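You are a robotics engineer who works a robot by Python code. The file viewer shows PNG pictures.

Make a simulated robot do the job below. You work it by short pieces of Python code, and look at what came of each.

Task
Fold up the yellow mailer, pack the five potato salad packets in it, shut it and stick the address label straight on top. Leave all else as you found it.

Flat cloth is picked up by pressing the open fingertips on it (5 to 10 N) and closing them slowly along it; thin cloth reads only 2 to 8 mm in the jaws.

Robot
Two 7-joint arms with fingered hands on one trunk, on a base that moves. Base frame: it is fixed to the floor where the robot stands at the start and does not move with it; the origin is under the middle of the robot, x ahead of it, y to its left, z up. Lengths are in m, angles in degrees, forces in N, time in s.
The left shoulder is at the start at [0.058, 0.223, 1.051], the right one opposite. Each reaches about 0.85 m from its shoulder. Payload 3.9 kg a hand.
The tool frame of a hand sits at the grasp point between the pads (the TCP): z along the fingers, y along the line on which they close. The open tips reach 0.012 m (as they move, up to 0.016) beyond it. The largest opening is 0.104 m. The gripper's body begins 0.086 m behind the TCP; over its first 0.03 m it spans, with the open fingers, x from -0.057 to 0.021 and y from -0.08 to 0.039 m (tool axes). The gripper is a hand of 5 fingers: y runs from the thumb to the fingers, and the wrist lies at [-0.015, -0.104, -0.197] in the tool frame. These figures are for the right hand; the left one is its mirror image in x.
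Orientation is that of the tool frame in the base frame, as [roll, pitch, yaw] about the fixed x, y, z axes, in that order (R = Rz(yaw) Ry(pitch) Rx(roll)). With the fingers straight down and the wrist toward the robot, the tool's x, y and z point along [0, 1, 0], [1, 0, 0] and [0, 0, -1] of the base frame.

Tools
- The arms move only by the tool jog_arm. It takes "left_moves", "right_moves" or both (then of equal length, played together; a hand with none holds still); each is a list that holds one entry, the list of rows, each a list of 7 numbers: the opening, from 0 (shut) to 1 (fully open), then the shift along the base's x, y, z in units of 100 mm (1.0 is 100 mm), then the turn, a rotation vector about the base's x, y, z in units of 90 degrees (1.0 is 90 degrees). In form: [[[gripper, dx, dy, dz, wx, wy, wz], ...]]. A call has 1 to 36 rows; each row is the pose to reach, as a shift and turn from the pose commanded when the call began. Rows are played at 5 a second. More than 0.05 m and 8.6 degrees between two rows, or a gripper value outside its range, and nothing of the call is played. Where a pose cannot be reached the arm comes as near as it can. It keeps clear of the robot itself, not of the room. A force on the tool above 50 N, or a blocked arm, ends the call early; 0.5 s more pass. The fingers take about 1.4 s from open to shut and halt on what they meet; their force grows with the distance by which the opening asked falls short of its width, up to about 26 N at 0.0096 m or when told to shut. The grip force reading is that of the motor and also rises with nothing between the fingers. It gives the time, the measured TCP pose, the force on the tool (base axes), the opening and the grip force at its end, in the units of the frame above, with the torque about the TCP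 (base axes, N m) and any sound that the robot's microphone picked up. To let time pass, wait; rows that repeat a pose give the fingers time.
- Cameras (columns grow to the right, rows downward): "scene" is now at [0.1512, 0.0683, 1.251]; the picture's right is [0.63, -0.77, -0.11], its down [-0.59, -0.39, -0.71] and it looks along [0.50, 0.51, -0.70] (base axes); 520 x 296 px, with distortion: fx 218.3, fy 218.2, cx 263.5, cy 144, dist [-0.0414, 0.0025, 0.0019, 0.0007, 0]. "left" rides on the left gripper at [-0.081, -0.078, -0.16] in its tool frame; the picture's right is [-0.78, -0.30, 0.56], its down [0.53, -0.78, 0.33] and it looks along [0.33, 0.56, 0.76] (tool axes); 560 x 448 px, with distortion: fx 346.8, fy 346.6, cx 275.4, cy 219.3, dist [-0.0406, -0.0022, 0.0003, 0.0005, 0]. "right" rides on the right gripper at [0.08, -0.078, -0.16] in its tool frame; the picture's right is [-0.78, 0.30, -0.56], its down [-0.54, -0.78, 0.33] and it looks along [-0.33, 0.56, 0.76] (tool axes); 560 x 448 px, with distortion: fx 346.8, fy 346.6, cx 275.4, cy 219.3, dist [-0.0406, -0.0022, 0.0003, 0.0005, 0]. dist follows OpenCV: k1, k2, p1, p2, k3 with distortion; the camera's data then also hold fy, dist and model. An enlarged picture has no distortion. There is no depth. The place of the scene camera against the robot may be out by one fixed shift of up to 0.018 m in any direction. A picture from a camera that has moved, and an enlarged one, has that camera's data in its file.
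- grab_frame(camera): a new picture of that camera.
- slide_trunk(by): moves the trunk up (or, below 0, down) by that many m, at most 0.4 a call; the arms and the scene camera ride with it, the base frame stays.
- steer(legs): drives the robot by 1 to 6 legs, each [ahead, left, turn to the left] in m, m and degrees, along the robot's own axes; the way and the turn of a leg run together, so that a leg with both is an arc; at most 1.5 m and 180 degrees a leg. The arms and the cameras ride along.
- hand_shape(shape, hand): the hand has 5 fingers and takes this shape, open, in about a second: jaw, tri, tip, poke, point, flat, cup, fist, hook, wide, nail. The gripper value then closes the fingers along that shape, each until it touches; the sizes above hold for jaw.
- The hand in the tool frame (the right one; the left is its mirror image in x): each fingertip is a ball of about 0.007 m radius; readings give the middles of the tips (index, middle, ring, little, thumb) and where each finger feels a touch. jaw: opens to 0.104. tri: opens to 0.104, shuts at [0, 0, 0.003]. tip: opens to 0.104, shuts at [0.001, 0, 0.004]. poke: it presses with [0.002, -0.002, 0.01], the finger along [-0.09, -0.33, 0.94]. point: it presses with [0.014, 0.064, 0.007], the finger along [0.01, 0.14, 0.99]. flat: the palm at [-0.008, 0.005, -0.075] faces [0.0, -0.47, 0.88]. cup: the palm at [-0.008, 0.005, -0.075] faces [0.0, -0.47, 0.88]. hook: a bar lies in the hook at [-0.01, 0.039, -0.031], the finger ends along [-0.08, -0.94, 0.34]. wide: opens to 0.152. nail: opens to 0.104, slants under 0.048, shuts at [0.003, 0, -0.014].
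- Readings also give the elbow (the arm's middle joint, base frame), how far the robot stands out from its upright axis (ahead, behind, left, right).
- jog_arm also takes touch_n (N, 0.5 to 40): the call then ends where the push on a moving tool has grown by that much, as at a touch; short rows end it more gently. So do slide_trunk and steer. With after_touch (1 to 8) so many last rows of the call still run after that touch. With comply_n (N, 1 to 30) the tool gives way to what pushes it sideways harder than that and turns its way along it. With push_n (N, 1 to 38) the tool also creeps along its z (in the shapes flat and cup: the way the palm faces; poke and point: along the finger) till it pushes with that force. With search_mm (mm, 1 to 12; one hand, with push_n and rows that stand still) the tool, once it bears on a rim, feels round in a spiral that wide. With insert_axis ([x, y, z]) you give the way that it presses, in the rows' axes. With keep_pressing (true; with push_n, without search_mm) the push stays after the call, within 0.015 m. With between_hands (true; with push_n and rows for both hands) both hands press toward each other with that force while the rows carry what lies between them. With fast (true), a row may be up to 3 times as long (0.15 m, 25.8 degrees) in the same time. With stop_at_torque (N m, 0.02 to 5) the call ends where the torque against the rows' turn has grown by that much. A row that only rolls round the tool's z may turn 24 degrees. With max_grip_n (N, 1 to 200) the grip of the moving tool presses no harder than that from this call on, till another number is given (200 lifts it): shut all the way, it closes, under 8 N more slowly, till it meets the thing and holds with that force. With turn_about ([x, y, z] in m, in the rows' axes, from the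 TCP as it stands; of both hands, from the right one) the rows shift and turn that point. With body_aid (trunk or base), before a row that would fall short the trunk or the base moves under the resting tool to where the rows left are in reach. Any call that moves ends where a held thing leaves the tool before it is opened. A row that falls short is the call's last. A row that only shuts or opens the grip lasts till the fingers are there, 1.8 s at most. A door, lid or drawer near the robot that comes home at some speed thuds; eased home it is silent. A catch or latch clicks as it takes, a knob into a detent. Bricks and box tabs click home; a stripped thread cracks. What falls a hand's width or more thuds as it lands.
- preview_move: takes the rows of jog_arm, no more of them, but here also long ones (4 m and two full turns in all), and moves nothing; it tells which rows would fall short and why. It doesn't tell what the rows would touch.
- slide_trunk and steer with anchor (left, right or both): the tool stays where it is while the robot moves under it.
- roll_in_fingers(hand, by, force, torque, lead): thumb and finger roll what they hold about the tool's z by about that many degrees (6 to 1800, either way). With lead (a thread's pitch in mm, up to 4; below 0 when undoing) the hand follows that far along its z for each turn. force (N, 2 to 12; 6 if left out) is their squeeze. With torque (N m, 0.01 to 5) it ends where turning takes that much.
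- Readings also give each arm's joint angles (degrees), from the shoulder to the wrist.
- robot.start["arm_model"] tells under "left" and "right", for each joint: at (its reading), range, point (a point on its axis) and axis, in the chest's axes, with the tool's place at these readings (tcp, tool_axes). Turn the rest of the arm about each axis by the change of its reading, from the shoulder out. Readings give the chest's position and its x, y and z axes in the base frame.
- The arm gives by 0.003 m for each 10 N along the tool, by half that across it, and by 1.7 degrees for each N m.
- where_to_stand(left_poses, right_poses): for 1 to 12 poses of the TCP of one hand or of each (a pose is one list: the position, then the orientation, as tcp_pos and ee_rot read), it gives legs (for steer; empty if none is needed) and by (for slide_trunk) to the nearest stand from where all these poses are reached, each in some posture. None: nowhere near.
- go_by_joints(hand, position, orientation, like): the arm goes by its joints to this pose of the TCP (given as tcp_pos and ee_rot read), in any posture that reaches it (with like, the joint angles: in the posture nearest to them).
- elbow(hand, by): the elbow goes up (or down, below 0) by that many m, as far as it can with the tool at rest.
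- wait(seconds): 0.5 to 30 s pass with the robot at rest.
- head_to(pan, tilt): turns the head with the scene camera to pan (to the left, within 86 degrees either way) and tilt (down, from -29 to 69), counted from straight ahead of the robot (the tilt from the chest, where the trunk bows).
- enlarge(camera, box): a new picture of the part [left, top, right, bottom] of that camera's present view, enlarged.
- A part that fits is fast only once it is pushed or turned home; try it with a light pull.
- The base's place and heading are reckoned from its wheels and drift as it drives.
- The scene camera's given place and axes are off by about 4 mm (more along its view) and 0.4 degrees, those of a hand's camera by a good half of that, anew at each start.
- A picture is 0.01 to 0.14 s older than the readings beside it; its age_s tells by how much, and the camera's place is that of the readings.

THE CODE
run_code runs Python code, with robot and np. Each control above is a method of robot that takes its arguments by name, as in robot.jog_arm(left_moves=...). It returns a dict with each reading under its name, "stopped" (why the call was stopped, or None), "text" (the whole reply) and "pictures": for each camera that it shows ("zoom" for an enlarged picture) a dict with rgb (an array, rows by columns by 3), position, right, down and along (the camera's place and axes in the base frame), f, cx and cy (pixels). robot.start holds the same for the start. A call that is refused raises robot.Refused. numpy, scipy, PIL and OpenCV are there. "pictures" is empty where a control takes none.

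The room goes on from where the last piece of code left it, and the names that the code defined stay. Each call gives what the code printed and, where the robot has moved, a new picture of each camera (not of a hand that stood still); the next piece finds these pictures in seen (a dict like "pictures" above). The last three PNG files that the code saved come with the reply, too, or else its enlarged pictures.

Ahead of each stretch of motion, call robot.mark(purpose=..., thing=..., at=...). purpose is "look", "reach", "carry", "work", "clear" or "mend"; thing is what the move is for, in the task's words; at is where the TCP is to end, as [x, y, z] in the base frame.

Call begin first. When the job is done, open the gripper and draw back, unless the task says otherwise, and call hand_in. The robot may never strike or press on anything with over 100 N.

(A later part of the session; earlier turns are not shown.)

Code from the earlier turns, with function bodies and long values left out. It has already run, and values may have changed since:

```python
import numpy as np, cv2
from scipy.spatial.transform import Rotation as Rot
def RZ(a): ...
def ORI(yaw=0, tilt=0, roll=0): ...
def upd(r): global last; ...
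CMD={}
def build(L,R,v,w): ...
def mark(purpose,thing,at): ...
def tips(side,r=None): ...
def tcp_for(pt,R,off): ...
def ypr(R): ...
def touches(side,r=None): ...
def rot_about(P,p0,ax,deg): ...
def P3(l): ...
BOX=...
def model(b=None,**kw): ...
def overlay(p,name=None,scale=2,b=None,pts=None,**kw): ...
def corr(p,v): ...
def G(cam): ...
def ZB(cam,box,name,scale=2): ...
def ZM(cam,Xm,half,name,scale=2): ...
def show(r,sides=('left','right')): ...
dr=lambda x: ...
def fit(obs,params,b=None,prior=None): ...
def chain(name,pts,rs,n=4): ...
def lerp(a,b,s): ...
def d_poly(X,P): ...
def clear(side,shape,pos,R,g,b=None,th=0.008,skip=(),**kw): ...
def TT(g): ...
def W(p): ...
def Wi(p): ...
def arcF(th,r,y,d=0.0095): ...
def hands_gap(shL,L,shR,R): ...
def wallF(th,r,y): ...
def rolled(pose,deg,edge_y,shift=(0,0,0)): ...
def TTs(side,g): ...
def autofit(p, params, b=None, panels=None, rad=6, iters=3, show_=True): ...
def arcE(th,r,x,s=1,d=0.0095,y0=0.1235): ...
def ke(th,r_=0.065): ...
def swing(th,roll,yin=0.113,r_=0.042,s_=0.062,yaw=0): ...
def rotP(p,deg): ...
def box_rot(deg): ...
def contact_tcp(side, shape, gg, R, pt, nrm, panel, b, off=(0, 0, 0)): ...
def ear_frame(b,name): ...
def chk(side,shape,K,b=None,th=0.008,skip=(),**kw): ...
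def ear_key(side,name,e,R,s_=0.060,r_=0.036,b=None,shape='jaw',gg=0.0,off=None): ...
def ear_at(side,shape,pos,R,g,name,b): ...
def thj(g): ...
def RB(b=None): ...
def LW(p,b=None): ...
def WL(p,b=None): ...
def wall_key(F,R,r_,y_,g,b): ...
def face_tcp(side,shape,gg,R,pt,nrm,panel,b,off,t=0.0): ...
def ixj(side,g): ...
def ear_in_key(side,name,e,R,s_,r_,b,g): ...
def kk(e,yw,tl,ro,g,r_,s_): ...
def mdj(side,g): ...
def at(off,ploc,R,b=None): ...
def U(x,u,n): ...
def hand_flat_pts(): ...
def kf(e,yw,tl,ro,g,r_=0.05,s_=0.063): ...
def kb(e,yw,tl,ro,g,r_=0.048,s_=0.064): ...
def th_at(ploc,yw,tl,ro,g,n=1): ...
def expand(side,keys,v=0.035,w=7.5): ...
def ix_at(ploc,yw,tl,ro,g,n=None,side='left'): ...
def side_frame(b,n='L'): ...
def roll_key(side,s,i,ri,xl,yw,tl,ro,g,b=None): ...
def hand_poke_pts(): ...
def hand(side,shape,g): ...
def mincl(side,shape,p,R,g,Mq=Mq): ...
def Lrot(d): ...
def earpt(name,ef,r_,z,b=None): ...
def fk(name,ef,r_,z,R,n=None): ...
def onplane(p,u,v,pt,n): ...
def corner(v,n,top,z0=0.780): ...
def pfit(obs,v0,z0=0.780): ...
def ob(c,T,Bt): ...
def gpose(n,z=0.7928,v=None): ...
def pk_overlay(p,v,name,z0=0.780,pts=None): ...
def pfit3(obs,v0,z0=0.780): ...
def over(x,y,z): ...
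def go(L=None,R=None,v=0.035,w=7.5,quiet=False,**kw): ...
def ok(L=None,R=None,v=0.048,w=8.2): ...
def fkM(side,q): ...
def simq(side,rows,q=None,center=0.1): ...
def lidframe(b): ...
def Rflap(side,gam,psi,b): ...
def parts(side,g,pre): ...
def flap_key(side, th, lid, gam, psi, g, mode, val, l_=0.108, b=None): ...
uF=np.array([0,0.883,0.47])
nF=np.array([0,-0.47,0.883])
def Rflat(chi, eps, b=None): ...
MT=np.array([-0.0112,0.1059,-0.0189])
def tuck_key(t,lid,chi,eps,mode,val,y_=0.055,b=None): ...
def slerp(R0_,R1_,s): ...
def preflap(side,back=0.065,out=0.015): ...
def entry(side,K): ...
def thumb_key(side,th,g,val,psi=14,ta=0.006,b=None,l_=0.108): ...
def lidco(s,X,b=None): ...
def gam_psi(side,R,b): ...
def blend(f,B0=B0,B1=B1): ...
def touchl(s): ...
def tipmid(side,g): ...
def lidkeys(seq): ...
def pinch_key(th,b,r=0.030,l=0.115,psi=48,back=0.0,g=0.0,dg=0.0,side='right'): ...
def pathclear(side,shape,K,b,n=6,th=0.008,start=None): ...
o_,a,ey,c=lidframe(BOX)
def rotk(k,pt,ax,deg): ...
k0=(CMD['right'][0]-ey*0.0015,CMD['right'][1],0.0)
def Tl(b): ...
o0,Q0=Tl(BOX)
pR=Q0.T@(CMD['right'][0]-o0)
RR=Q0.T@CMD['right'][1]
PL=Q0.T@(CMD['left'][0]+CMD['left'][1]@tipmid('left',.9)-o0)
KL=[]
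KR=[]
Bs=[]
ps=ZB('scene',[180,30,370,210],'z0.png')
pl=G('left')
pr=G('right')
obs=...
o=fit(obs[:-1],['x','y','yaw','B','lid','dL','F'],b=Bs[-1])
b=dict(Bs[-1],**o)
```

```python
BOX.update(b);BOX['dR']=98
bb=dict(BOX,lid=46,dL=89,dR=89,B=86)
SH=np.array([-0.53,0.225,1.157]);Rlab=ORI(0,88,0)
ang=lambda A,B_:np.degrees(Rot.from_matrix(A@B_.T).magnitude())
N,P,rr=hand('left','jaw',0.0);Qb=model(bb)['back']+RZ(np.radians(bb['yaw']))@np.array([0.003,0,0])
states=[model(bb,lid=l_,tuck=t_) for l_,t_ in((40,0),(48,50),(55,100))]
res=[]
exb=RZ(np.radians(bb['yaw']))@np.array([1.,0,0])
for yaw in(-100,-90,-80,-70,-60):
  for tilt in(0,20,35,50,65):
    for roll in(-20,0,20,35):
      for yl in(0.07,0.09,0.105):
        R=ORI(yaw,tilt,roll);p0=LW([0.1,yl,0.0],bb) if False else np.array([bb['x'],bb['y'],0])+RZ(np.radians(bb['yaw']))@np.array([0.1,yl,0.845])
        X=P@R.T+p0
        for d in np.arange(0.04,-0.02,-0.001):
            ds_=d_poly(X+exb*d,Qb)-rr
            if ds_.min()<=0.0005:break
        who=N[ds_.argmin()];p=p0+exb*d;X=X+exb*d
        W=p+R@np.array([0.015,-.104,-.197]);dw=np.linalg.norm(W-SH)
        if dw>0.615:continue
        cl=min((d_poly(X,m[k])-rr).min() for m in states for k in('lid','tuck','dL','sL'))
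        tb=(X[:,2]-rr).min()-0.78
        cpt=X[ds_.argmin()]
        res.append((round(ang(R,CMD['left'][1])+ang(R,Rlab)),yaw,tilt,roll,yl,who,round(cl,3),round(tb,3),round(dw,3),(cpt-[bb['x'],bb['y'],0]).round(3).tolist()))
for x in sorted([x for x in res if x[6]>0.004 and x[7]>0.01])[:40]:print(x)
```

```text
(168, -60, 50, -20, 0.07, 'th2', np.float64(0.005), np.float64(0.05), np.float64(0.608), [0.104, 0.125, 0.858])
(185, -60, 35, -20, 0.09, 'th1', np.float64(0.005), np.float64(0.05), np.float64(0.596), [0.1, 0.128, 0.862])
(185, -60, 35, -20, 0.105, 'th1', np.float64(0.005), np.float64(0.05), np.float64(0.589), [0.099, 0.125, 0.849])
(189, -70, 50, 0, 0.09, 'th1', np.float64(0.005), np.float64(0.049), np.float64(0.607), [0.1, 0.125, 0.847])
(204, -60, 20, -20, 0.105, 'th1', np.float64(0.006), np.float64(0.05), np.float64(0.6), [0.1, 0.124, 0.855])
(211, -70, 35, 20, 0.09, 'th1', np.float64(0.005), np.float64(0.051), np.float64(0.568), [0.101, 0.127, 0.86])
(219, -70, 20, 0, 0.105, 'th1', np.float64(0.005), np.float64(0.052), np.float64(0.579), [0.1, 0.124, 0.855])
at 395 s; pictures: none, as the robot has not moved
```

```python
res=[]
def nearest_on(X1,Q):
    e=1e-4;d0=d_poly(X1[None],Q)[0];return np.array([(d_poly((X1+e*v)[None],Q)[0]-d0)/e for v in np.eye(3)])
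for yaw in(-110,-100,-90,-80,-70,-60):
  for tilt in(0,20,35,50,65):
    for roll in(-20,0,20,35):
      for yl in(0.07,0.09,0.108):
       for zz in(0.83,0.85):
        R=ORI(yaw,tilt,roll);p0=np.array([bb['x'],bb['y'],0])+RZ(np.radians(bb['yaw']))@np.array([0.1,yl,zz])
        X=P@R.T+p0
        for d in np.arange(0.04,-0.02,-0.001):
            ds_=d_poly(X+exb*d,Qb)-rr
            if ds_.min()<=0.0005:break
        who=N[ds_.argmin()];p=p0+exb*d;X=X+exb*d
        W=p+R@np.array([0.015,-.104,-.197]);dw=np.linalg.norm(W-SH)
        if dw>0.612:continue
        cl=min((d_poly(X,m[k])-rr).min() for m in states for k in('lid','tuck','dL'));cs=(d_poly(X,states[0]['sL'])-rr).min()
        tb=(X[:,2]-rr).min()-0.78
        cpt=X[ds_.argmin()];nrm=nearest_on(cpt,Qb)
        if cl>0.008 and cs>0.001 and nrm[0]>0.9:res.append((round(ang(R,CMD['left'][1])+ang(R,Rlab)),yaw,tilt,roll,yl,zz,who,round(float(cl),3),round(float(cs),3),round(float(dw),3),(cpt-[bb['x'],bb['y'],0]).round(3).tolist(),nrm.round(2).tolist()))
for x in sorted(res)[:40]:print(x)
```

```text
(154, -60, 65, -20, 0.108, 0.83, 'th1', 0.013, 0.003, 0.607, [0.097, 0.124, 0.821], [0.92, 0.4, -0.06])
(154, -60, 65, -20, 0.108, 0.85, 'th1', 0.016, 0.004, 0.598, [0.099, 0.124, 0.841], [0.93, 0.37, -0.06])
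(185, -60, 35, -20, 0.108, 0.83, 'th0', 0.017, 0.004, 0.592, [0.098, 0.123, 0.831], [0.96, 0.27, -0.07])
(185, -60, 35, -20, 0.108, 0.85, 'th0', 0.009, 0.005, 0.586, [0.1, 0.123, 0.851], [0.97, 0.25, -0.07])
(189, -70, 50, 0, 0.09, 0.85, 'th1', 0.009, 0.005, 0.606, [0.101, 0.125, 0.852], [0.91, 0.41, -0.06])
(204, -60, 20, -20, 0.108, 0.83, 'th0', 0.017, 0.004, 0.602, [0.098, 0.123, 0.836], [0.96, 0.29, -0.07])
at 395 s; pictures: none, as the robot has not moved
```

```python
print(MT,uF,nF)
bt=dict(BOX,B=86,lid=46,dL=89,dR=89)
TK2=[(0,46,32,24,'edge',.028),(25,47,32,26,'edge',.028),(50,49,32,30,'edge',.028),(72,52,32,35,'tip',.052),(90,55,32,35,'tip',.05),(102,58,32,35,'tip',.048),(111,61,32,35,'tip',.047),(108,72,32,30,'tip',.046)]
for ky in TK2:
    k,who,b_=tuck_key(*ky,b=bt);W=k[0]+k[1]@[-.015,-.104,-.197]
    m=model(b_);tip=(m['tuck'][3]+m['tuck'][4])/2
    print(ky[:2],k[0].round(3),np.round(ypr(k[1])),who,'wrist',W.round(3),'tucktip',(tip-[bt['x'],bt['y'],0]).round(3),clear('right','flat',*k,b=b_,th=0.012))
k0=tuck_key(*TK2[0],b=bt)[0];print(ang(k0[1],CMD['right'][1]),CMD['right'][0])
```

```text
[-0.0112  0.1059 -0.0189] [0.    0.883 0.47 ] [ 0.    -0.47   0.883]
(0, 46) [-0.138  0.008  0.965] [ 28.  49. -12.] ixtip wrist [-0.328 -0.097  1.019] tucktip [-0.073  0.002  1.04 ] {'tuck': ('ixtip', 0)}
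(25, 47) [-0.158  0.008  0.934] [ 28.  50. -13.] ixtip wrist [-0.349 -0.097  0.981] tucktip [-0.095  0.003  1.009] {'tuck': ('ixtip', 1)}
(50, 49) [-0.162  0.009  0.892] [ 27.  54. -15.] ixtip wrist [-0.356 -0.096  0.926] tucktip [-0.104  0.003  0.969] {'tuck': ('ixtip', 2)}
(72, 52) [-0.149 -0.007  0.855] [ 26.  59. -18.] ltip wrist [-0.346 -0.112  0.873] tucktip [-0.099  0.003  0.931] {'tuck': ('ltip', 2)}
(90, 55) [-0.142 -0.007  0.831] [ 26.  59. -18.] rtip wrist [-0.339 -0.112  0.849] tucktip [-0.085  0.002  0.903] {'tuck': ('rtip', 2)}
(102, 58) [-0.137 -0.007  0.818] [ 26.  59. -18.] rtip wrist [-0.333 -0.112  0.835] tucktip [-0.073  0.002  0.886] {'tuck': ('rtip', 2)}
(111, 61) [-0.133 -0.007  0.807] [ 26.  59. -18.] rtip wrist [-0.329 -0.112  0.824] tucktip [-0.062  0.002  0.875] {'tuck': ('rtip', 2)}
(108, 72) [-0.15  -0.007  0.781] [ 27.  54. -15.] rtip wrist [-0.344 -0.112  0.815] tucktip [-0.066  0.002  0.846] {'front': ('ixtip', 2), 'tuck': ('rtip', 2)}
122.58232574892597 [-0.04518982 -0.14166653  0.93148011]
at 395 s; pictures: none, as the robot has not moved
```

```python
def backstop(b,gap=0.0,R=ORI(-62,62,-18),yl=0.108,zz=0.842):
    Rz=RZ(np.radians(b['yaw']));R=Rz@R;ex=Rz@np.array([1.,0,0]);N,P,rr=hand('left','jaw',0.0);Qb=model(b)['back']+ex*0.003
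    p0=np.array([b['x'],b['y'],0])+Rz@np.array([0.1,yl,zz])
    for d in np.arange(0.04,-0.02,-0.0005):
        ds_=d_poly(P@R.T+p0+ex*d,Qb)-rr
        if ds_.min()<=0:break
    return (p0+ex*(d+gap),R,0.0),N[ds_.argmin()]
bs,who=backstop(bt,0.012);print(bs[0],who)
o0,Q0=Tl(BOX);o1,Q1=Tl(dict(BOX,lid=BOX['lid']+6.5))
R1=(o1+Q1@Q0.T@(CMD['right'][0]-o0)+[0,0,0.002],Q1@Q0.T@CMD['right'][1],0.0,2)
R2=(R1[0]+[0,0,0.002],R1[1],0.4,3)
R3=(R1[0]+[-0.085,0.0,0.018],R1[1],0.5,3)
kp=tuck_key(0,46,18,24,'edge',.028,b=bt)[0];R5=(kp[0]+[-0.04,0,0.012],kp[1],0.9)
R4=(np.array([-0.175,-0.085,0.955]),slerp(R1[1],kp[1],0.45),0.7)
KR=[R1,R2,R3,R4,R5]
cl_=CMD['left']
L1=(cl_[0]+[-0.008,0.02,0.0],cl_[1],.9,2);L2=(cl_[0]+[-0.01,0.085,0.005],slerp(cl_[1],bs[1],0.12),.75,3)
L3=(np.array([-0.06,0.175,0.935]),slerp(cl_[1],bs[1],0.32),.45,3);L4=(np.array([0.05,0.165,0.885]),slerp(cl_[1],bs[1],0.75),0.0);L5=bs
KL=[L1,L2,L3,L4,L5]
print(pathclear('left','jaw',KL[1:],bt,th=0.015,start=L1),pathclear('right','jaw',KR[2:],bt,th=0.015,start=R2))
print(clear('right','jaw',*R1[:3],b=bt,th=0.02),clear('right','flat',*R5,b=bt,th=0.04))
P_,a_=build(KL,KR,0.045,8.2);print(len(a_['left_moves'][0]));pv=robot.preview_move(**a_);print(pv['text'][:900])
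```

```text
[0.08220126 0.07518342 0.842     ] th1
{'back': ('th1', 11, 3, np.float64(1.0)), 'eBL': ('th1', 11, 3, np.float64(1.0)), 'sL': ('th1', 12, 3, np.float64(1.0)), 'table': ('wristbase', 10, 3, np.float64(1.0))} {'dR': ('rtip', 14, 0, np.float64(0.17)), 'sR': ('ltip', 13, 0, np.float64(0.17)), 'tR': ('ltip', 13, 0, np.float64(0.17))}
{'front': ('l2', 6), 'lid': ('ixtip', 16), 'eFR': ('l2', 8), 'dR': ('mtip', -8), 'sR': ('l2', 4), 'tR': ('l2', 5), 'iR': ('l0', 5)} {'tuck': ('mtip', 29)}
23
every row is in reach
left fingertips at the last pose, as now bent (base frame): [[0.7, 0.316, 0.889], [0.71, 0.328, 0.883], [0.717, 0.344, 0.88], [0.715, 0.366, 0.881], [0.644, 0.329, 0.796]]
right fingertips at the last pose, as now bent (base frame): [[0.457, 0.174, 0.977], [0.467, 0.159, 0.98], [0.474, 0.144, 0.981], [0.475, 0.128, 0.991], [0.454, 0.163, 0.969]]
at 395 s; pictures: scene
```

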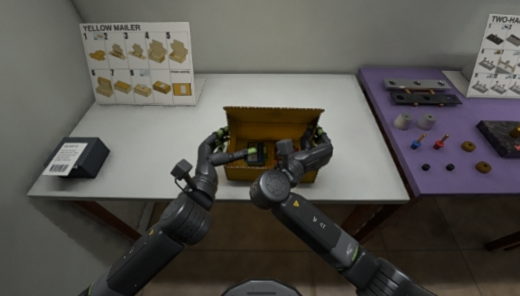

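```python
RB=ORI(-62,55,-18)
bs,who=backstop(bt,0.012,RB,zz=0.846);print(bs[0],who,clear('left','jaw',*backstop(bt,0.0,RB,zz=0.846)[0],b=bt,th=0.03))
o1,Q1=Tl(dict(BOX,lid=BOX['lid']+6))
R1=(o1+Q1@Q0.T@(CMD['right'][0]-o0)+[0,0,0.002],Q1@Q0.T@CMD['right'][1],0.0,2)
R2=(R1[0]+[0,0,0.003],R1[1],0.4,3);R3=(R1[0]+[-0.085,0.0,0.02],R1[1],0.5,3)
KR=[R1,R2,R3,R4,R5]
L2=(cl_[0]+[-0.01,0.085,0.005],slerp(cl_[1],bs[1],0.12),.75,3)
L3=(np.array([-0.06,0.175,0.935]),slerp(cl_[1],bs[1],0.32),.45,3);L4=(np.array([0.055,0.165,0.89]),slerp(cl_[1],bs[1],0.75),0.0)
KL=[L1,L2,L3,L4,bs]
print(pathclear('left','jaw',KL[1:],bt,th=0.02,start=L1),pathclear('right','jaw',KR[2:],bt,th=0.02,start=R2))
P_,a_=build(KL,KR,0.045,8.2);pv=robot.preview_move(**a_);print(pv['text'][:100]);assert pv['text'].startswith('every')
mark('reach','tuck flap of the mailer',R5[0])
r=go(KL,KR,v=0.045,w=8.2)
r=upd(robot.hand_shape(shape='flat',hand='right'));CMD['right'][2]=1.0;show(r,['right']);print(r['right_fingertips'])
ps=ZB('scene',[180,30,370,210],'z0.png');pl=G('left');pr=G('right')
overlay(ps,'s.png',b=bt);overlay(pl,'l.png',b=bt);overlay(pr,'r.png',b=bt)
```

```text
[0.08120166 0.07521165 0.846     ] th0 {'back': ('th1', 1), 'lid': ('ix0', 11), 'eBL': ('th0', 1), 'dL': ('ix1', 13), 'sL': ('th1', 3), 'tL': ('th1', 18), 'iL': ('th1', 9)}
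{'dL': ('ixtip', 19, 3, np.float64(0.67)), 'back': ('th1', 11, 3, np.float64(1.0)), 'lid': ('ixtip', 18, 3, np.float64(0.67)), 'eBL': ('th1', 11, 3, np.float64(1.0)), 'sL': ('th1', 13, 3, np.float64(1.0)), 'iL': ('th1', 19, 3, np.float64(1.0))} {'front': ('l2', 18, 0, np.float64(0.17)), 'eFR': ('l2', 20, 0, np.float64(0.17)), 'dR': ('ltip', 13, 0, np.float64(0.17)), 'sR': ('ltip', 14, 0, np.float64(0.17)), 'tR': ('ltip', 15, 0, np.float64(0.17)), 'iR': ('ltip', 17, 0, np.float64(0.17))}
every row is in reach
left fingertips at the last pose, as now bent (base frame): [[0.702, 0.311, 0.
  off left [ 0.001   0.0046 -0.0003] 0.4
t 399.9 stopped None
left M [0.0822 0.0799 0.8457] [-63.7, 55.2, -18.4] F [-0.5  0.5 -0.3] open 0.0 grip 26.1 q [50, 14, -27, 33, -50, 62, 91]
   index [0.0785 0.0723 0.8483] thumb [0.0832 0.0799 0.8453]
right M [-0.1814  0.0209  0.9782] [15.1, 50.9, -7.5] F [-0.5 -0.8  0.3] open 0.0919 grip 0.1 q [27, 18, -73, 138, -46, -80, 49]
   index [-0.1494  0.0429  1.016 ] thumb [-0.2114  0.0064  0.9347]
t 400.8 stopped None
right M [-0.1813  0.0208  0.978 ] [15.1, 50.9, -7.5] F [ 0.4 -1.  -0.3] open 0.096 grip 0.1 q [27, 18, -73, 138, -46, -80, 49]
   index [-0.146   0.0536  1.0597] thumb [-0.1975  0.0758  1.0374]
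[[0.0115, 0.092, -0.0198], [-0.0106, 0.1031, -0.017], [-0.0326, 0.0952, -0.0223], [-0.0528, 0.0726, -0.0322], [0.049, 0.0507, -0.0428]]
at 401 s; pictures: scene, right, left, s.png, l.png, r.png
```

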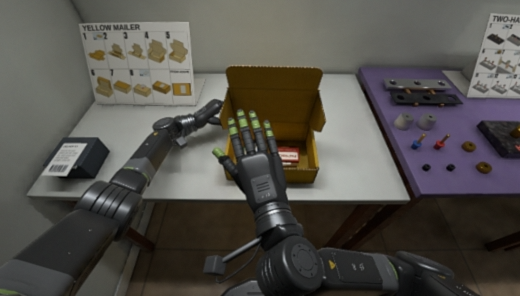

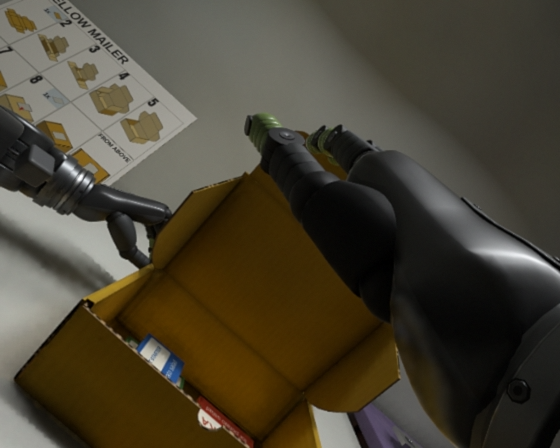

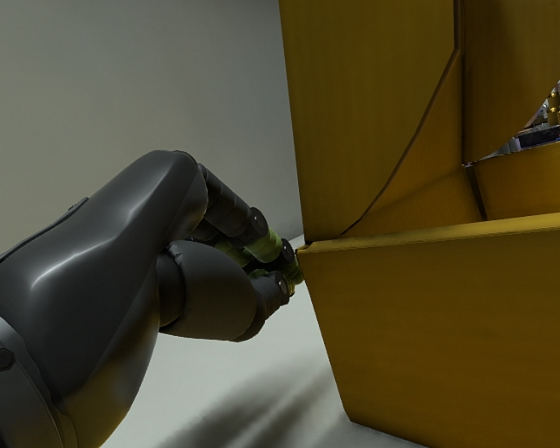

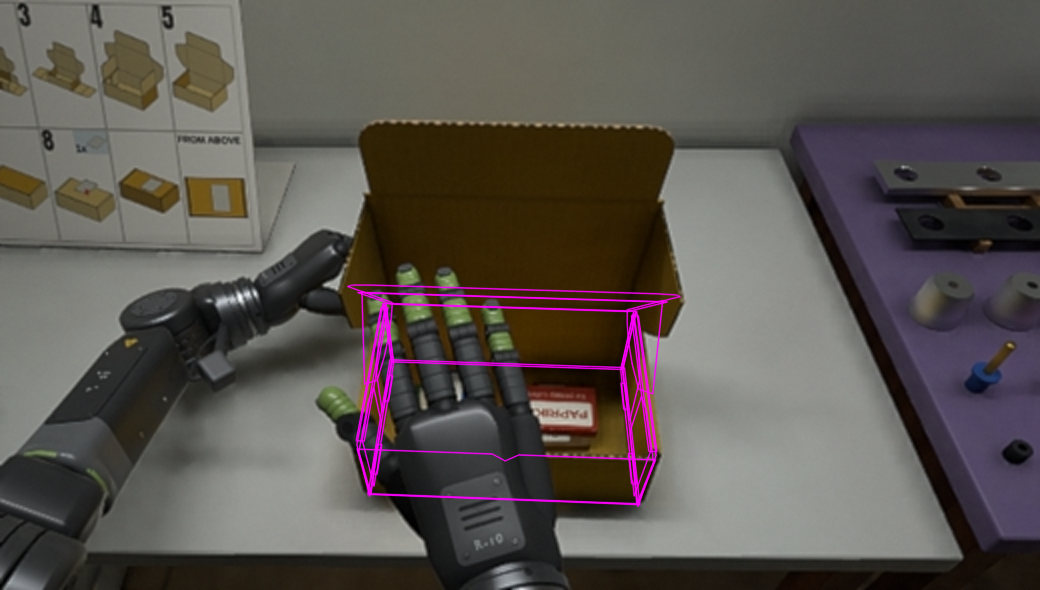

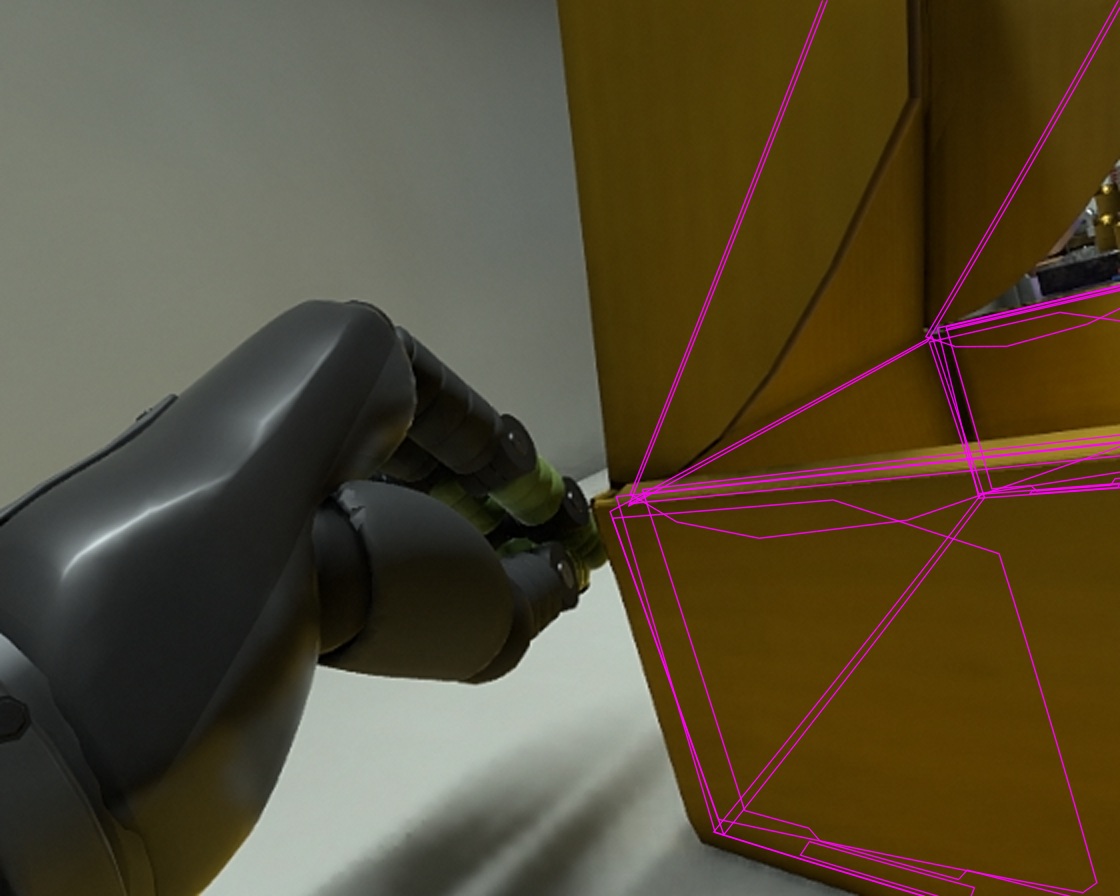

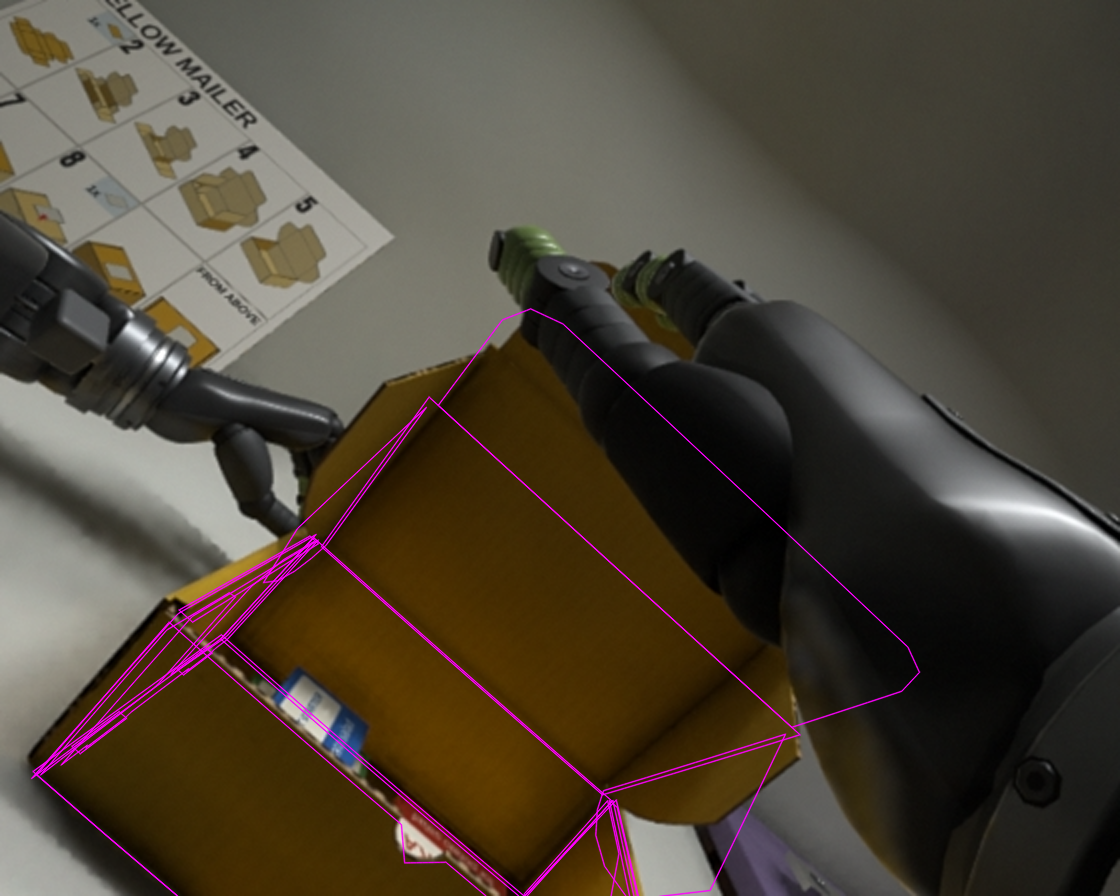

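```python
ps=ZB('scene',[180,30,370,210],'z0.png');pl=G('left');pr=G('right')
obs=[(ps,(364,197),'lid',1),(ps,(662,203),'lid',2),(ps,(367,493),'front',0),(ps,(643,501),'front',6),(ps,(659,456),'front',5),(ps,(340,287),'dL',5),(ps,(684,300),'dR',5),(ps,(674,335),'dR',4),
(pl,(913,100),'dL',4),(pl,(929,330),'lid',3),(pl,(595,499),'sL',1),(pr,(385,385),'dL',5),(pr,(492,346),'lid',1),(pr,(800,757),'dR',5),(pr,(604,792),'lid',3),(pr,(700,820),'dR',4)]
o=fit(obs,['x','y','yaw','B','lid','dL','dR','F'],b=dict(bt,lid=22,dL=78,dR=76));b=dict(bt,**o)
overlay(ps,'s.png',b=b)
z1=ZB('left',[285,190,405,286],'z1.png');z2=ZB('left',[440,110,560,206],'z2.png')
```

```text
{'x': -0.0346, 'y': -0.0292, 'yaw': -1.1878, 'B': 90.9959, 'lid': 10.9254, 'dL': 72.8595, 'dR': 77.3327, 'F': 84.3054} res [-0.1 -2.7  1.1 -2.3  1.7 -2.1 -3.1 -2.  -2.   0.2 -2.4  1.1 -1.6 -0.3
 -5.   1.3  0.9  1.5 -0.4  4.5  1.5  0.   1.  -1.9  1.   0.5 -1.  -1.
 -1.   0.6  6.1  2.4]
at 401 s; pictures: s.png, z1.png, z2.png
```

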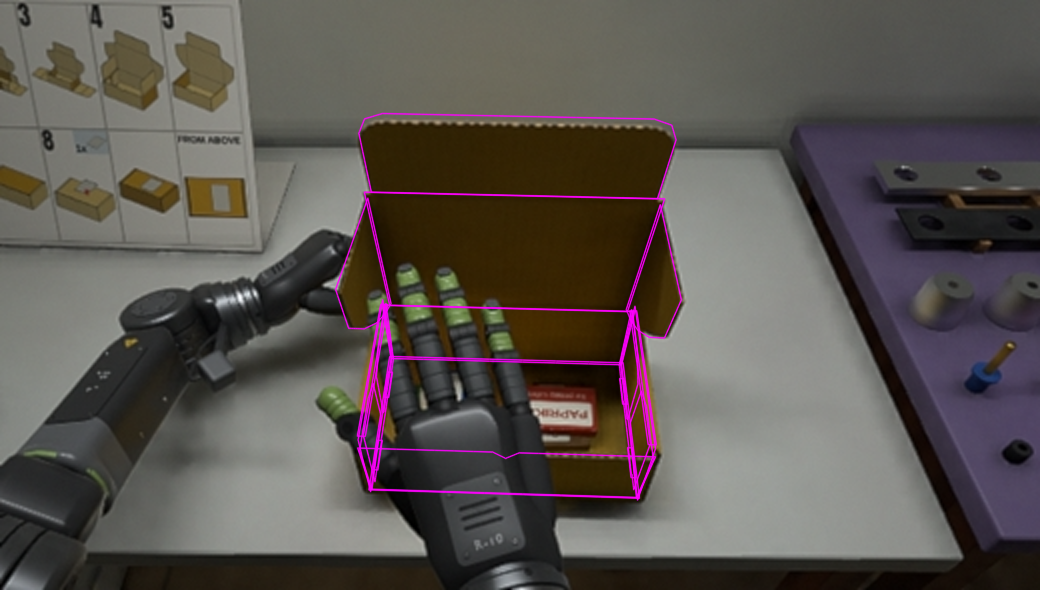

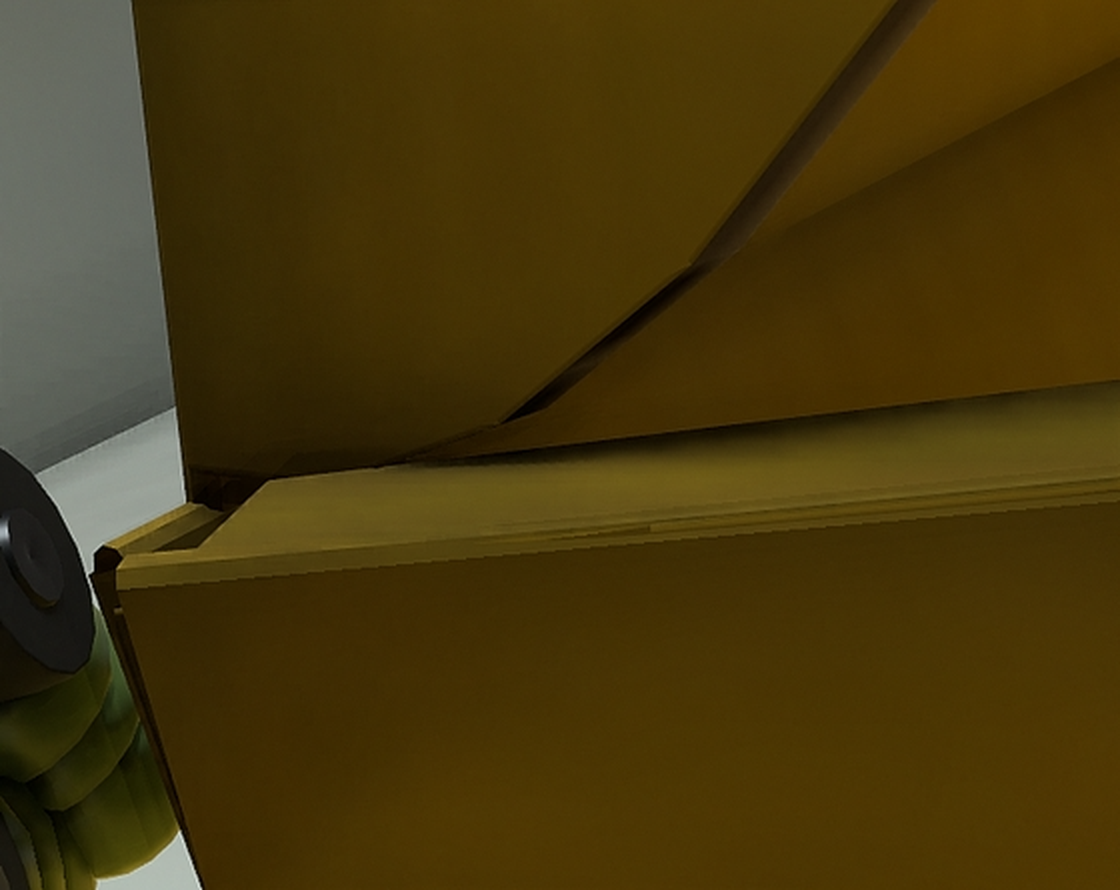

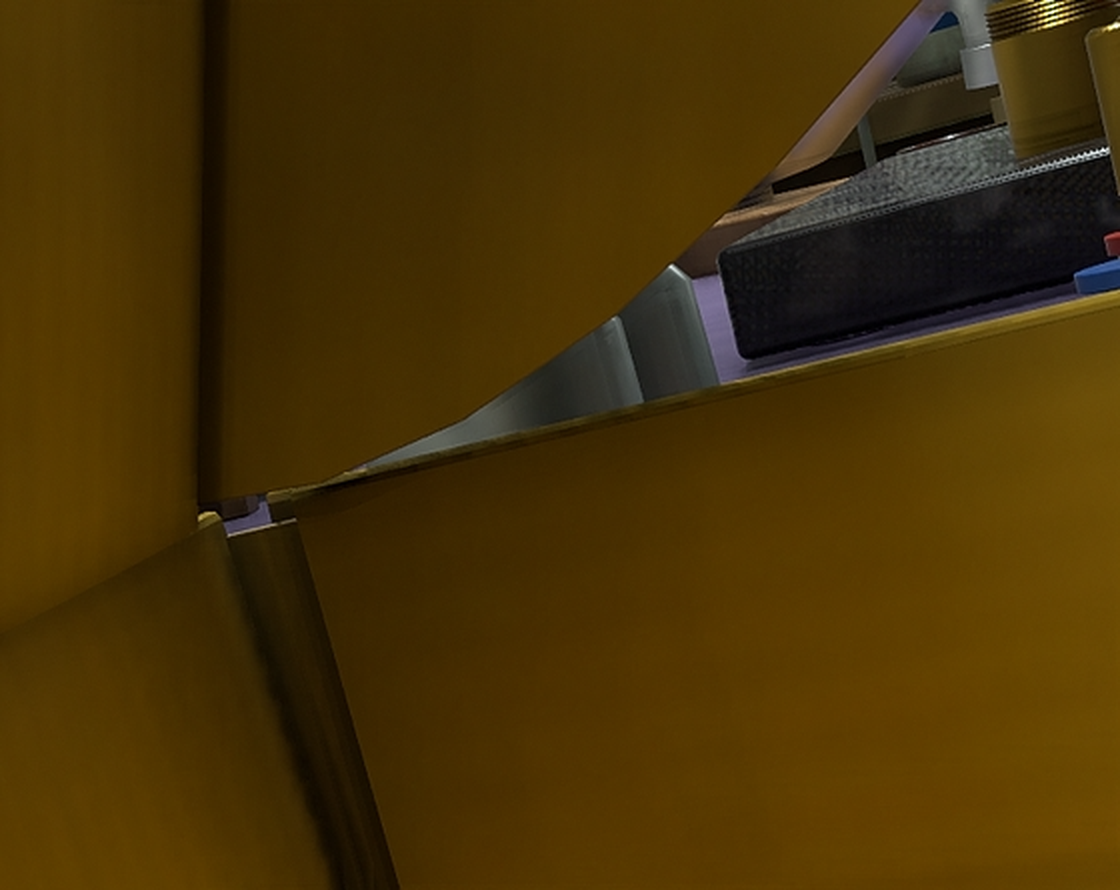

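```python
BOX.update(b);BOX.update(B=90,lid=12.5,F=85.5,tuck=0)
N,P,rr=hand('right','flat',1)
print([(n,p.round(4).tolist(),round(float(q),4)) for n,p,q in zip(N,P,rr) if 'tip' in n][:12])
def tk(t,lid,eps,mode,val,chi=18,pen=0.002,n=None,y_=0.05):
    k,who,b_=tuck_key(t,lid,chi,eps,mode,val,y_=y_);key=(k[0]+k[1]@nF*pen,k[1],1.0)+((n,) if n else ())
    return key,who,b_
S1=[(0,12.5,-7,'edge',.04),(25,15,-7,'edge',.04),(47,19,-7,'edge',.04),(56,28,-5,'edge',.039)]
S2=[(66,33,12,'edge',.037),(78,37,28,'edge',.035),(88,40,38,'tip',.044),(96,47,38,'tip',.044),(99,54,38,'tip',.044),(107,58,38,'tip',.044),(105,68,33,'tip',.044)]
KK=[]
for ky in S1+S2:
    k,who,b_=tk(*ky);W=k[0]+k[1]@[-.015,-.104,-.197];m=model(b_);tip=(m['tuck'][3]+m['tuck'][4])/2;KK.append(k)
    print(ky[:3],k[0].round(3),who,'wrist',W.round(3),'tucktip',(tip-[BOX['x'],BOX['y'],0]).round(3),clear('right','flat',*k,b=b_,th=0.012))
pre=(KK[0][0]+[-0.035,0,0.016],slerp(CMD['right'][1],KK[0][1],0.8),1.0);pre2=(KK[0][0]+[-0.002,0,0.012],KK[0][1],1.0)
print(pathclear('right','flat',[pre,pre2],BOX,th=0.02),ok(None,[pre,pre2]+KK[:4]))
```

```text
[('ixtip', [0.0108, 0.0959, -0.0241], 0.007), ('ixtip', [0.0104, 0.0879, -0.0318], 0.0074), ('mtip', [-0.0112, 0.1059, -0.0189], 0.007), ('mtip', [-0.0112, 0.0968, -0.0277], 0.0074), ('rtip', [-0.033, 0.0977, -0.0235], 0.007), ('rtip', [-0.0325, 0.0892, -0.0321], 0.0074), ('ltip', [-0.054, 0.073, -0.0337], 0.007), ('ltip', [-0.053, 0.0669, -0.0415], 0.0074), ('thtip', [0.0415, 0.0576, -0.0473], 0.008), ('thtip', [0.0396, 0.0526, -0.0506], 0.0083), ('palmtip', [0.006, 0.018, -0.09], 0.017), ('palmtip', [0.0043, 0.0022, -0.0995], 0.0188)]
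(0, 12.5, -7) [-0.058  0.018  1.039] ltip wrist [-0.214 -0.05   1.184] tucktip [ 2.900e-02 -1.000e-03  1.097e+00] {'tuck': ('l0', -1)}
(25, 15, -7) [-0.098  0.019  1.021] ltip wrist [-0.254 -0.049  1.166] tucktip [-0.011  0.     1.078] {'tuck': ('l0', 0)}
(47, 19, -7) [-0.13   0.02   0.992] ltip wrist [-0.286 -0.048  1.137] tucktip [-4.200e-02  1.000e-03  1.046e+00] {'tuck': ('ltip', 0)}
(56, 28, -5) [-0.158  0.02   0.96 ] ltip wrist [-0.319 -0.048  1.1  ] tucktip [-7.100e-02  1.000e-03  1.013e+00] {'tuck': ('ltip', 0)}
(66, 33, 12) [-0.153  0.019  0.919] ltip wrist [-0.348 -0.048  1.006] tucktip [-0.083  0.002  0.985] {'tuck': ('ltip', 0)}
(78, 37, 28) [-0.138  0.018  0.883] ltip wrist [-0.349 -0.049  0.914] tucktip [-0.085  0.002  0.958] {'tuck': ('ltip', 0)}
(88, 40, 38) [-0.122  0.007  0.862] ltip wrist [-0.335 -0.06   0.855] tucktip [-0.082  0.002  0.938] {'tuck': ('ltip', 0)}
(96, 47, 38) [-0.128  0.007  0.836] mtip wrist [-0.341 -0.06   0.83 ] tucktip [-0.082  0.002  0.91 ] {'tuck': ('mtip', 0)}
(99, 54, 38) [-0.134  0.007  0.816] mtip wrist [-0.347 -0.059  0.809] tucktip [-0.083  0.002  0.888] {'tuck': ('mtip', 0)}
(107, 58, 38) [-0.133  0.007  0.802] mtip wrist [-0.346 -0.06   0.795] tucktip [-0.073  0.002  0.873] {'tuck': ('mtip', 0)}
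(105, 68, 33) [-0.148  0.008  0.777] mtip wrist [-0.361 -0.059  0.789] tucktip [-0.075  0.002  0.846] {'front': ('ixtip', 2), 'tuck': ('mtip', 1)}
{'tuck': ('ltip', 6, 1, np.float64(0.67))} True
at 401 s; pictures: scene
```

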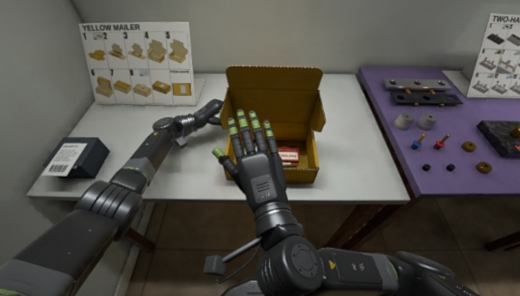

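```python
pre=(KK[0][0]+[-0.045,0,0.016],slerp(CMD['right'][1],KK[0][1],0.8),1.0);pre2=(KK[0][0]+[-0.004,0,0.015],KK[0][1],1.0)
print(pathclear('right','flat',[pre,pre2],BOX,th=0.02))
KR=[pre,pre2,KK[0]+(1,),KK[1]+(3,),KK[2]+(3,),KK[3]+(3,)]
mark('work','tuck flap of the mailer',KK[3][0])
r=go(None,KR,v=0.04)
ps=ZB('scene',[180,30,370,210],'z0.png');pl=G('left');pr=G('right');b3=tk(*S1[3])[2]
overlay(ps,'s.png',b=b3);overlay(pl,'l.png',b=b3);overlay(pr,'r.png',b=b3)
```

```text
{'tuck': ('ltip', 7, 1, np.float64(0.83))}
  off right [0.002  0.0004 0.0058] 1.1
t 404.5 stopped None
right M [-0.1559  0.0204  0.9659] [17.2, 24.3, 1.4] F [1.9 0.5 5.5] open 0.096 grip 0.1 q [44, 16, -61, 135, -2, -98, 53]
   index [-0.0853  0.053   1.0281] thumb [-0.1351  0.0667  1.0336]
   touch right [[-0.0848, 0.0539, 1.0225], [-0.0662, 0.0344, 1.0234], [-0.0692, 0.0105, 1.0242], None, None]
at 405 s; pictures: scene, right, s.png, l.png, r.png
```

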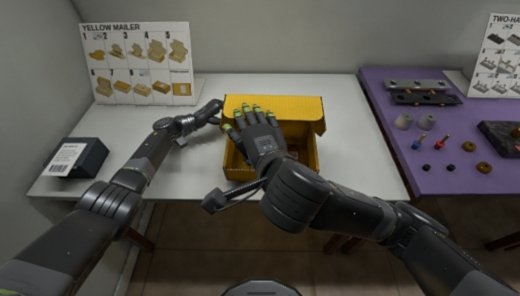

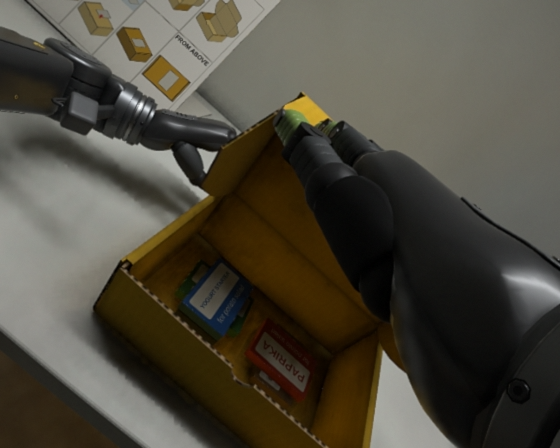

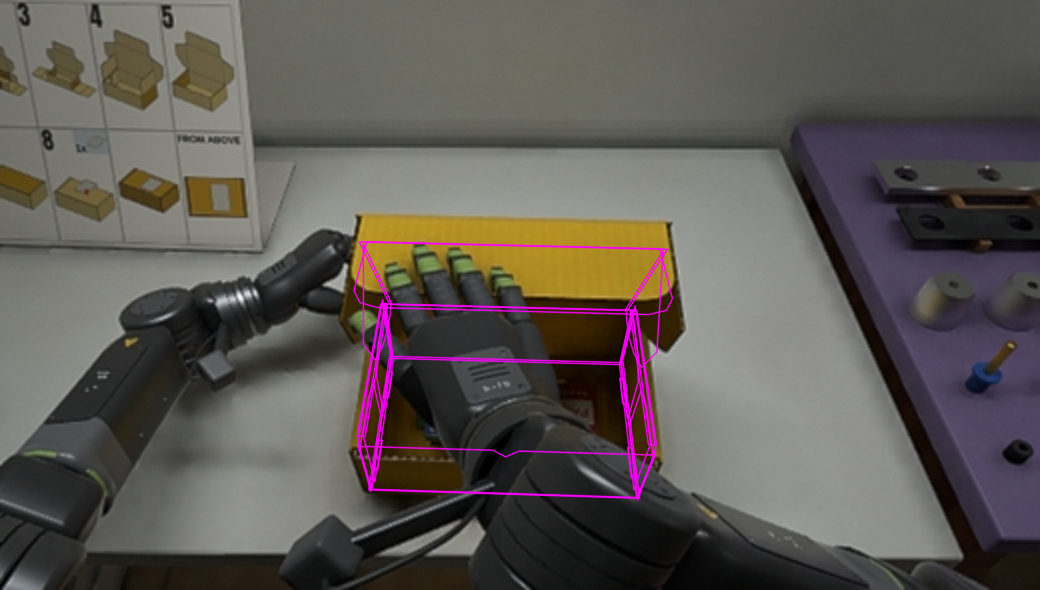

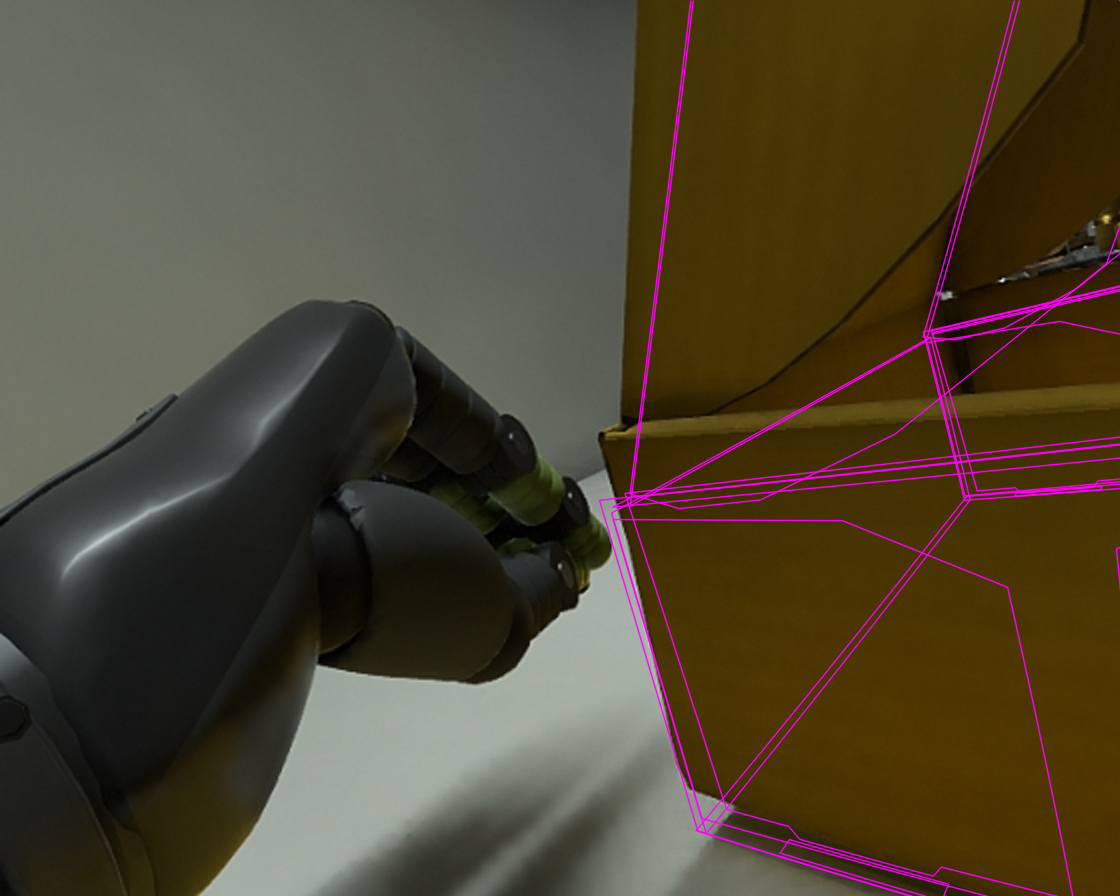

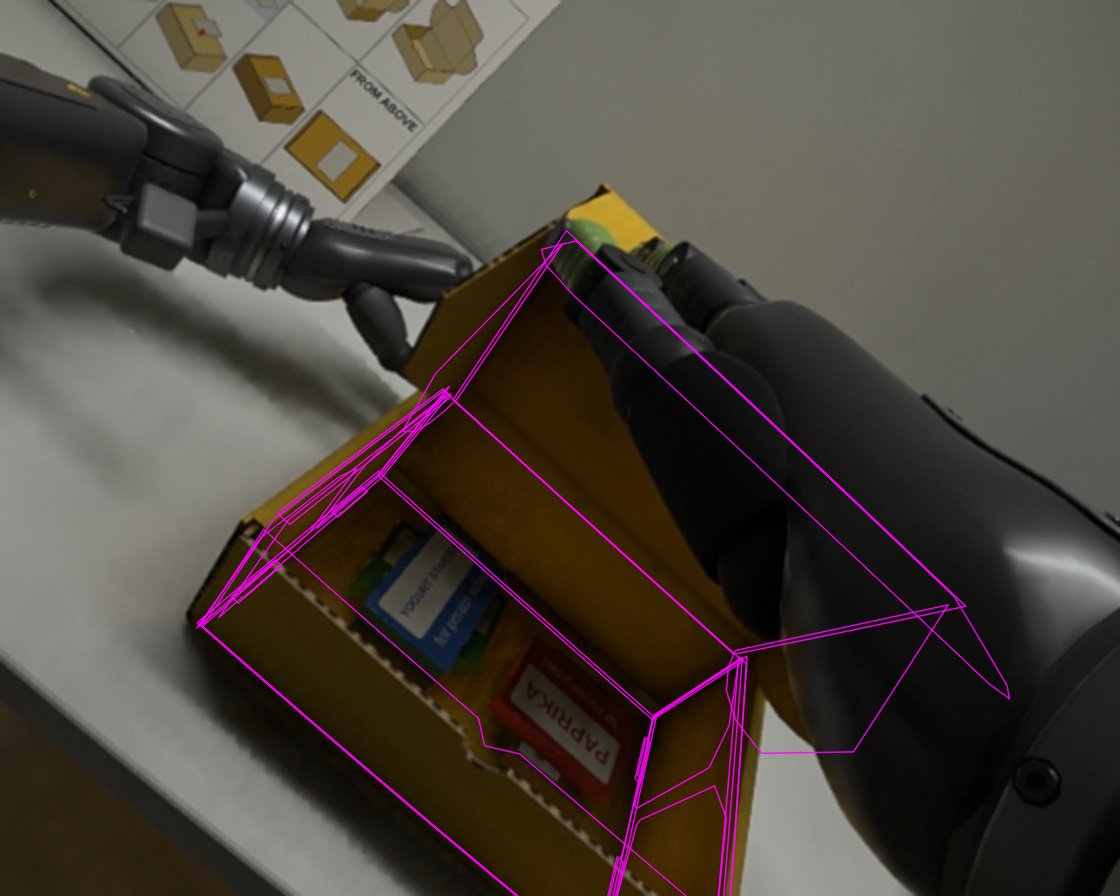

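```python
ps=ZB('scene',[180,30,370,210],'z0.png');pl=G('left');pr=G('right')
obs=[(ps,(358,215),'lid',1),(ps,(670,223),'lid',2),(ps,(364,491),'front',0),(ps,(352,455),'front',1),(ps,(685,331),'dR',5),(ps,(666,351),'dR',4),(ps,(340,317),'dL',5),
(pl,(1084,45),'dL',4),(pl,(941,296),'lid',3),(pl,(602,434),'sL',1),(pl,(688,790),'sL',0),(pr,(445,295),'dL',5),(pr,(603,186),'lid',1),(pr,(188,614),'front',0),(pr,(238,525),'front',1)]
o=fit(obs,['x','y','z','yaw','pitch','lid','dL','dR','F'],b=dict(BOX,lid=18,tuck=75,pitch=-4,z=0.79));b=dict(BOX,**o,tuck=75)
overlay(ps,'s.png',b=b)
z1=ZB('left',[290,150,410,246],'z1.png');z2=ZB('left',[450,90,560,178],'z2.png')
```

```text
{'x': -0.0406, 'y': -0.0257, 'z': 0.794, 'yaw': -1.9644, 'pitch': -2.9046, 'lid': 18.9185, 'dL': 80.8199, 'dR': 74.8646, 'F': 82.8767} res [-3.1 -1.8 -0.8 -0.8 -0.  -1.1 -1.7 -0.6 -0.3 -1.6  0.2  1.2 -1.1  0.
  0.9  1.2  1.1  3.6 -0.   0.1  1.4 -2.7  0.4 -1.4 -1.7 -3.2  1.8  0.6
  0.7  1.1]
at 405 s; pictures: s.png, z1.png, z2.png
```

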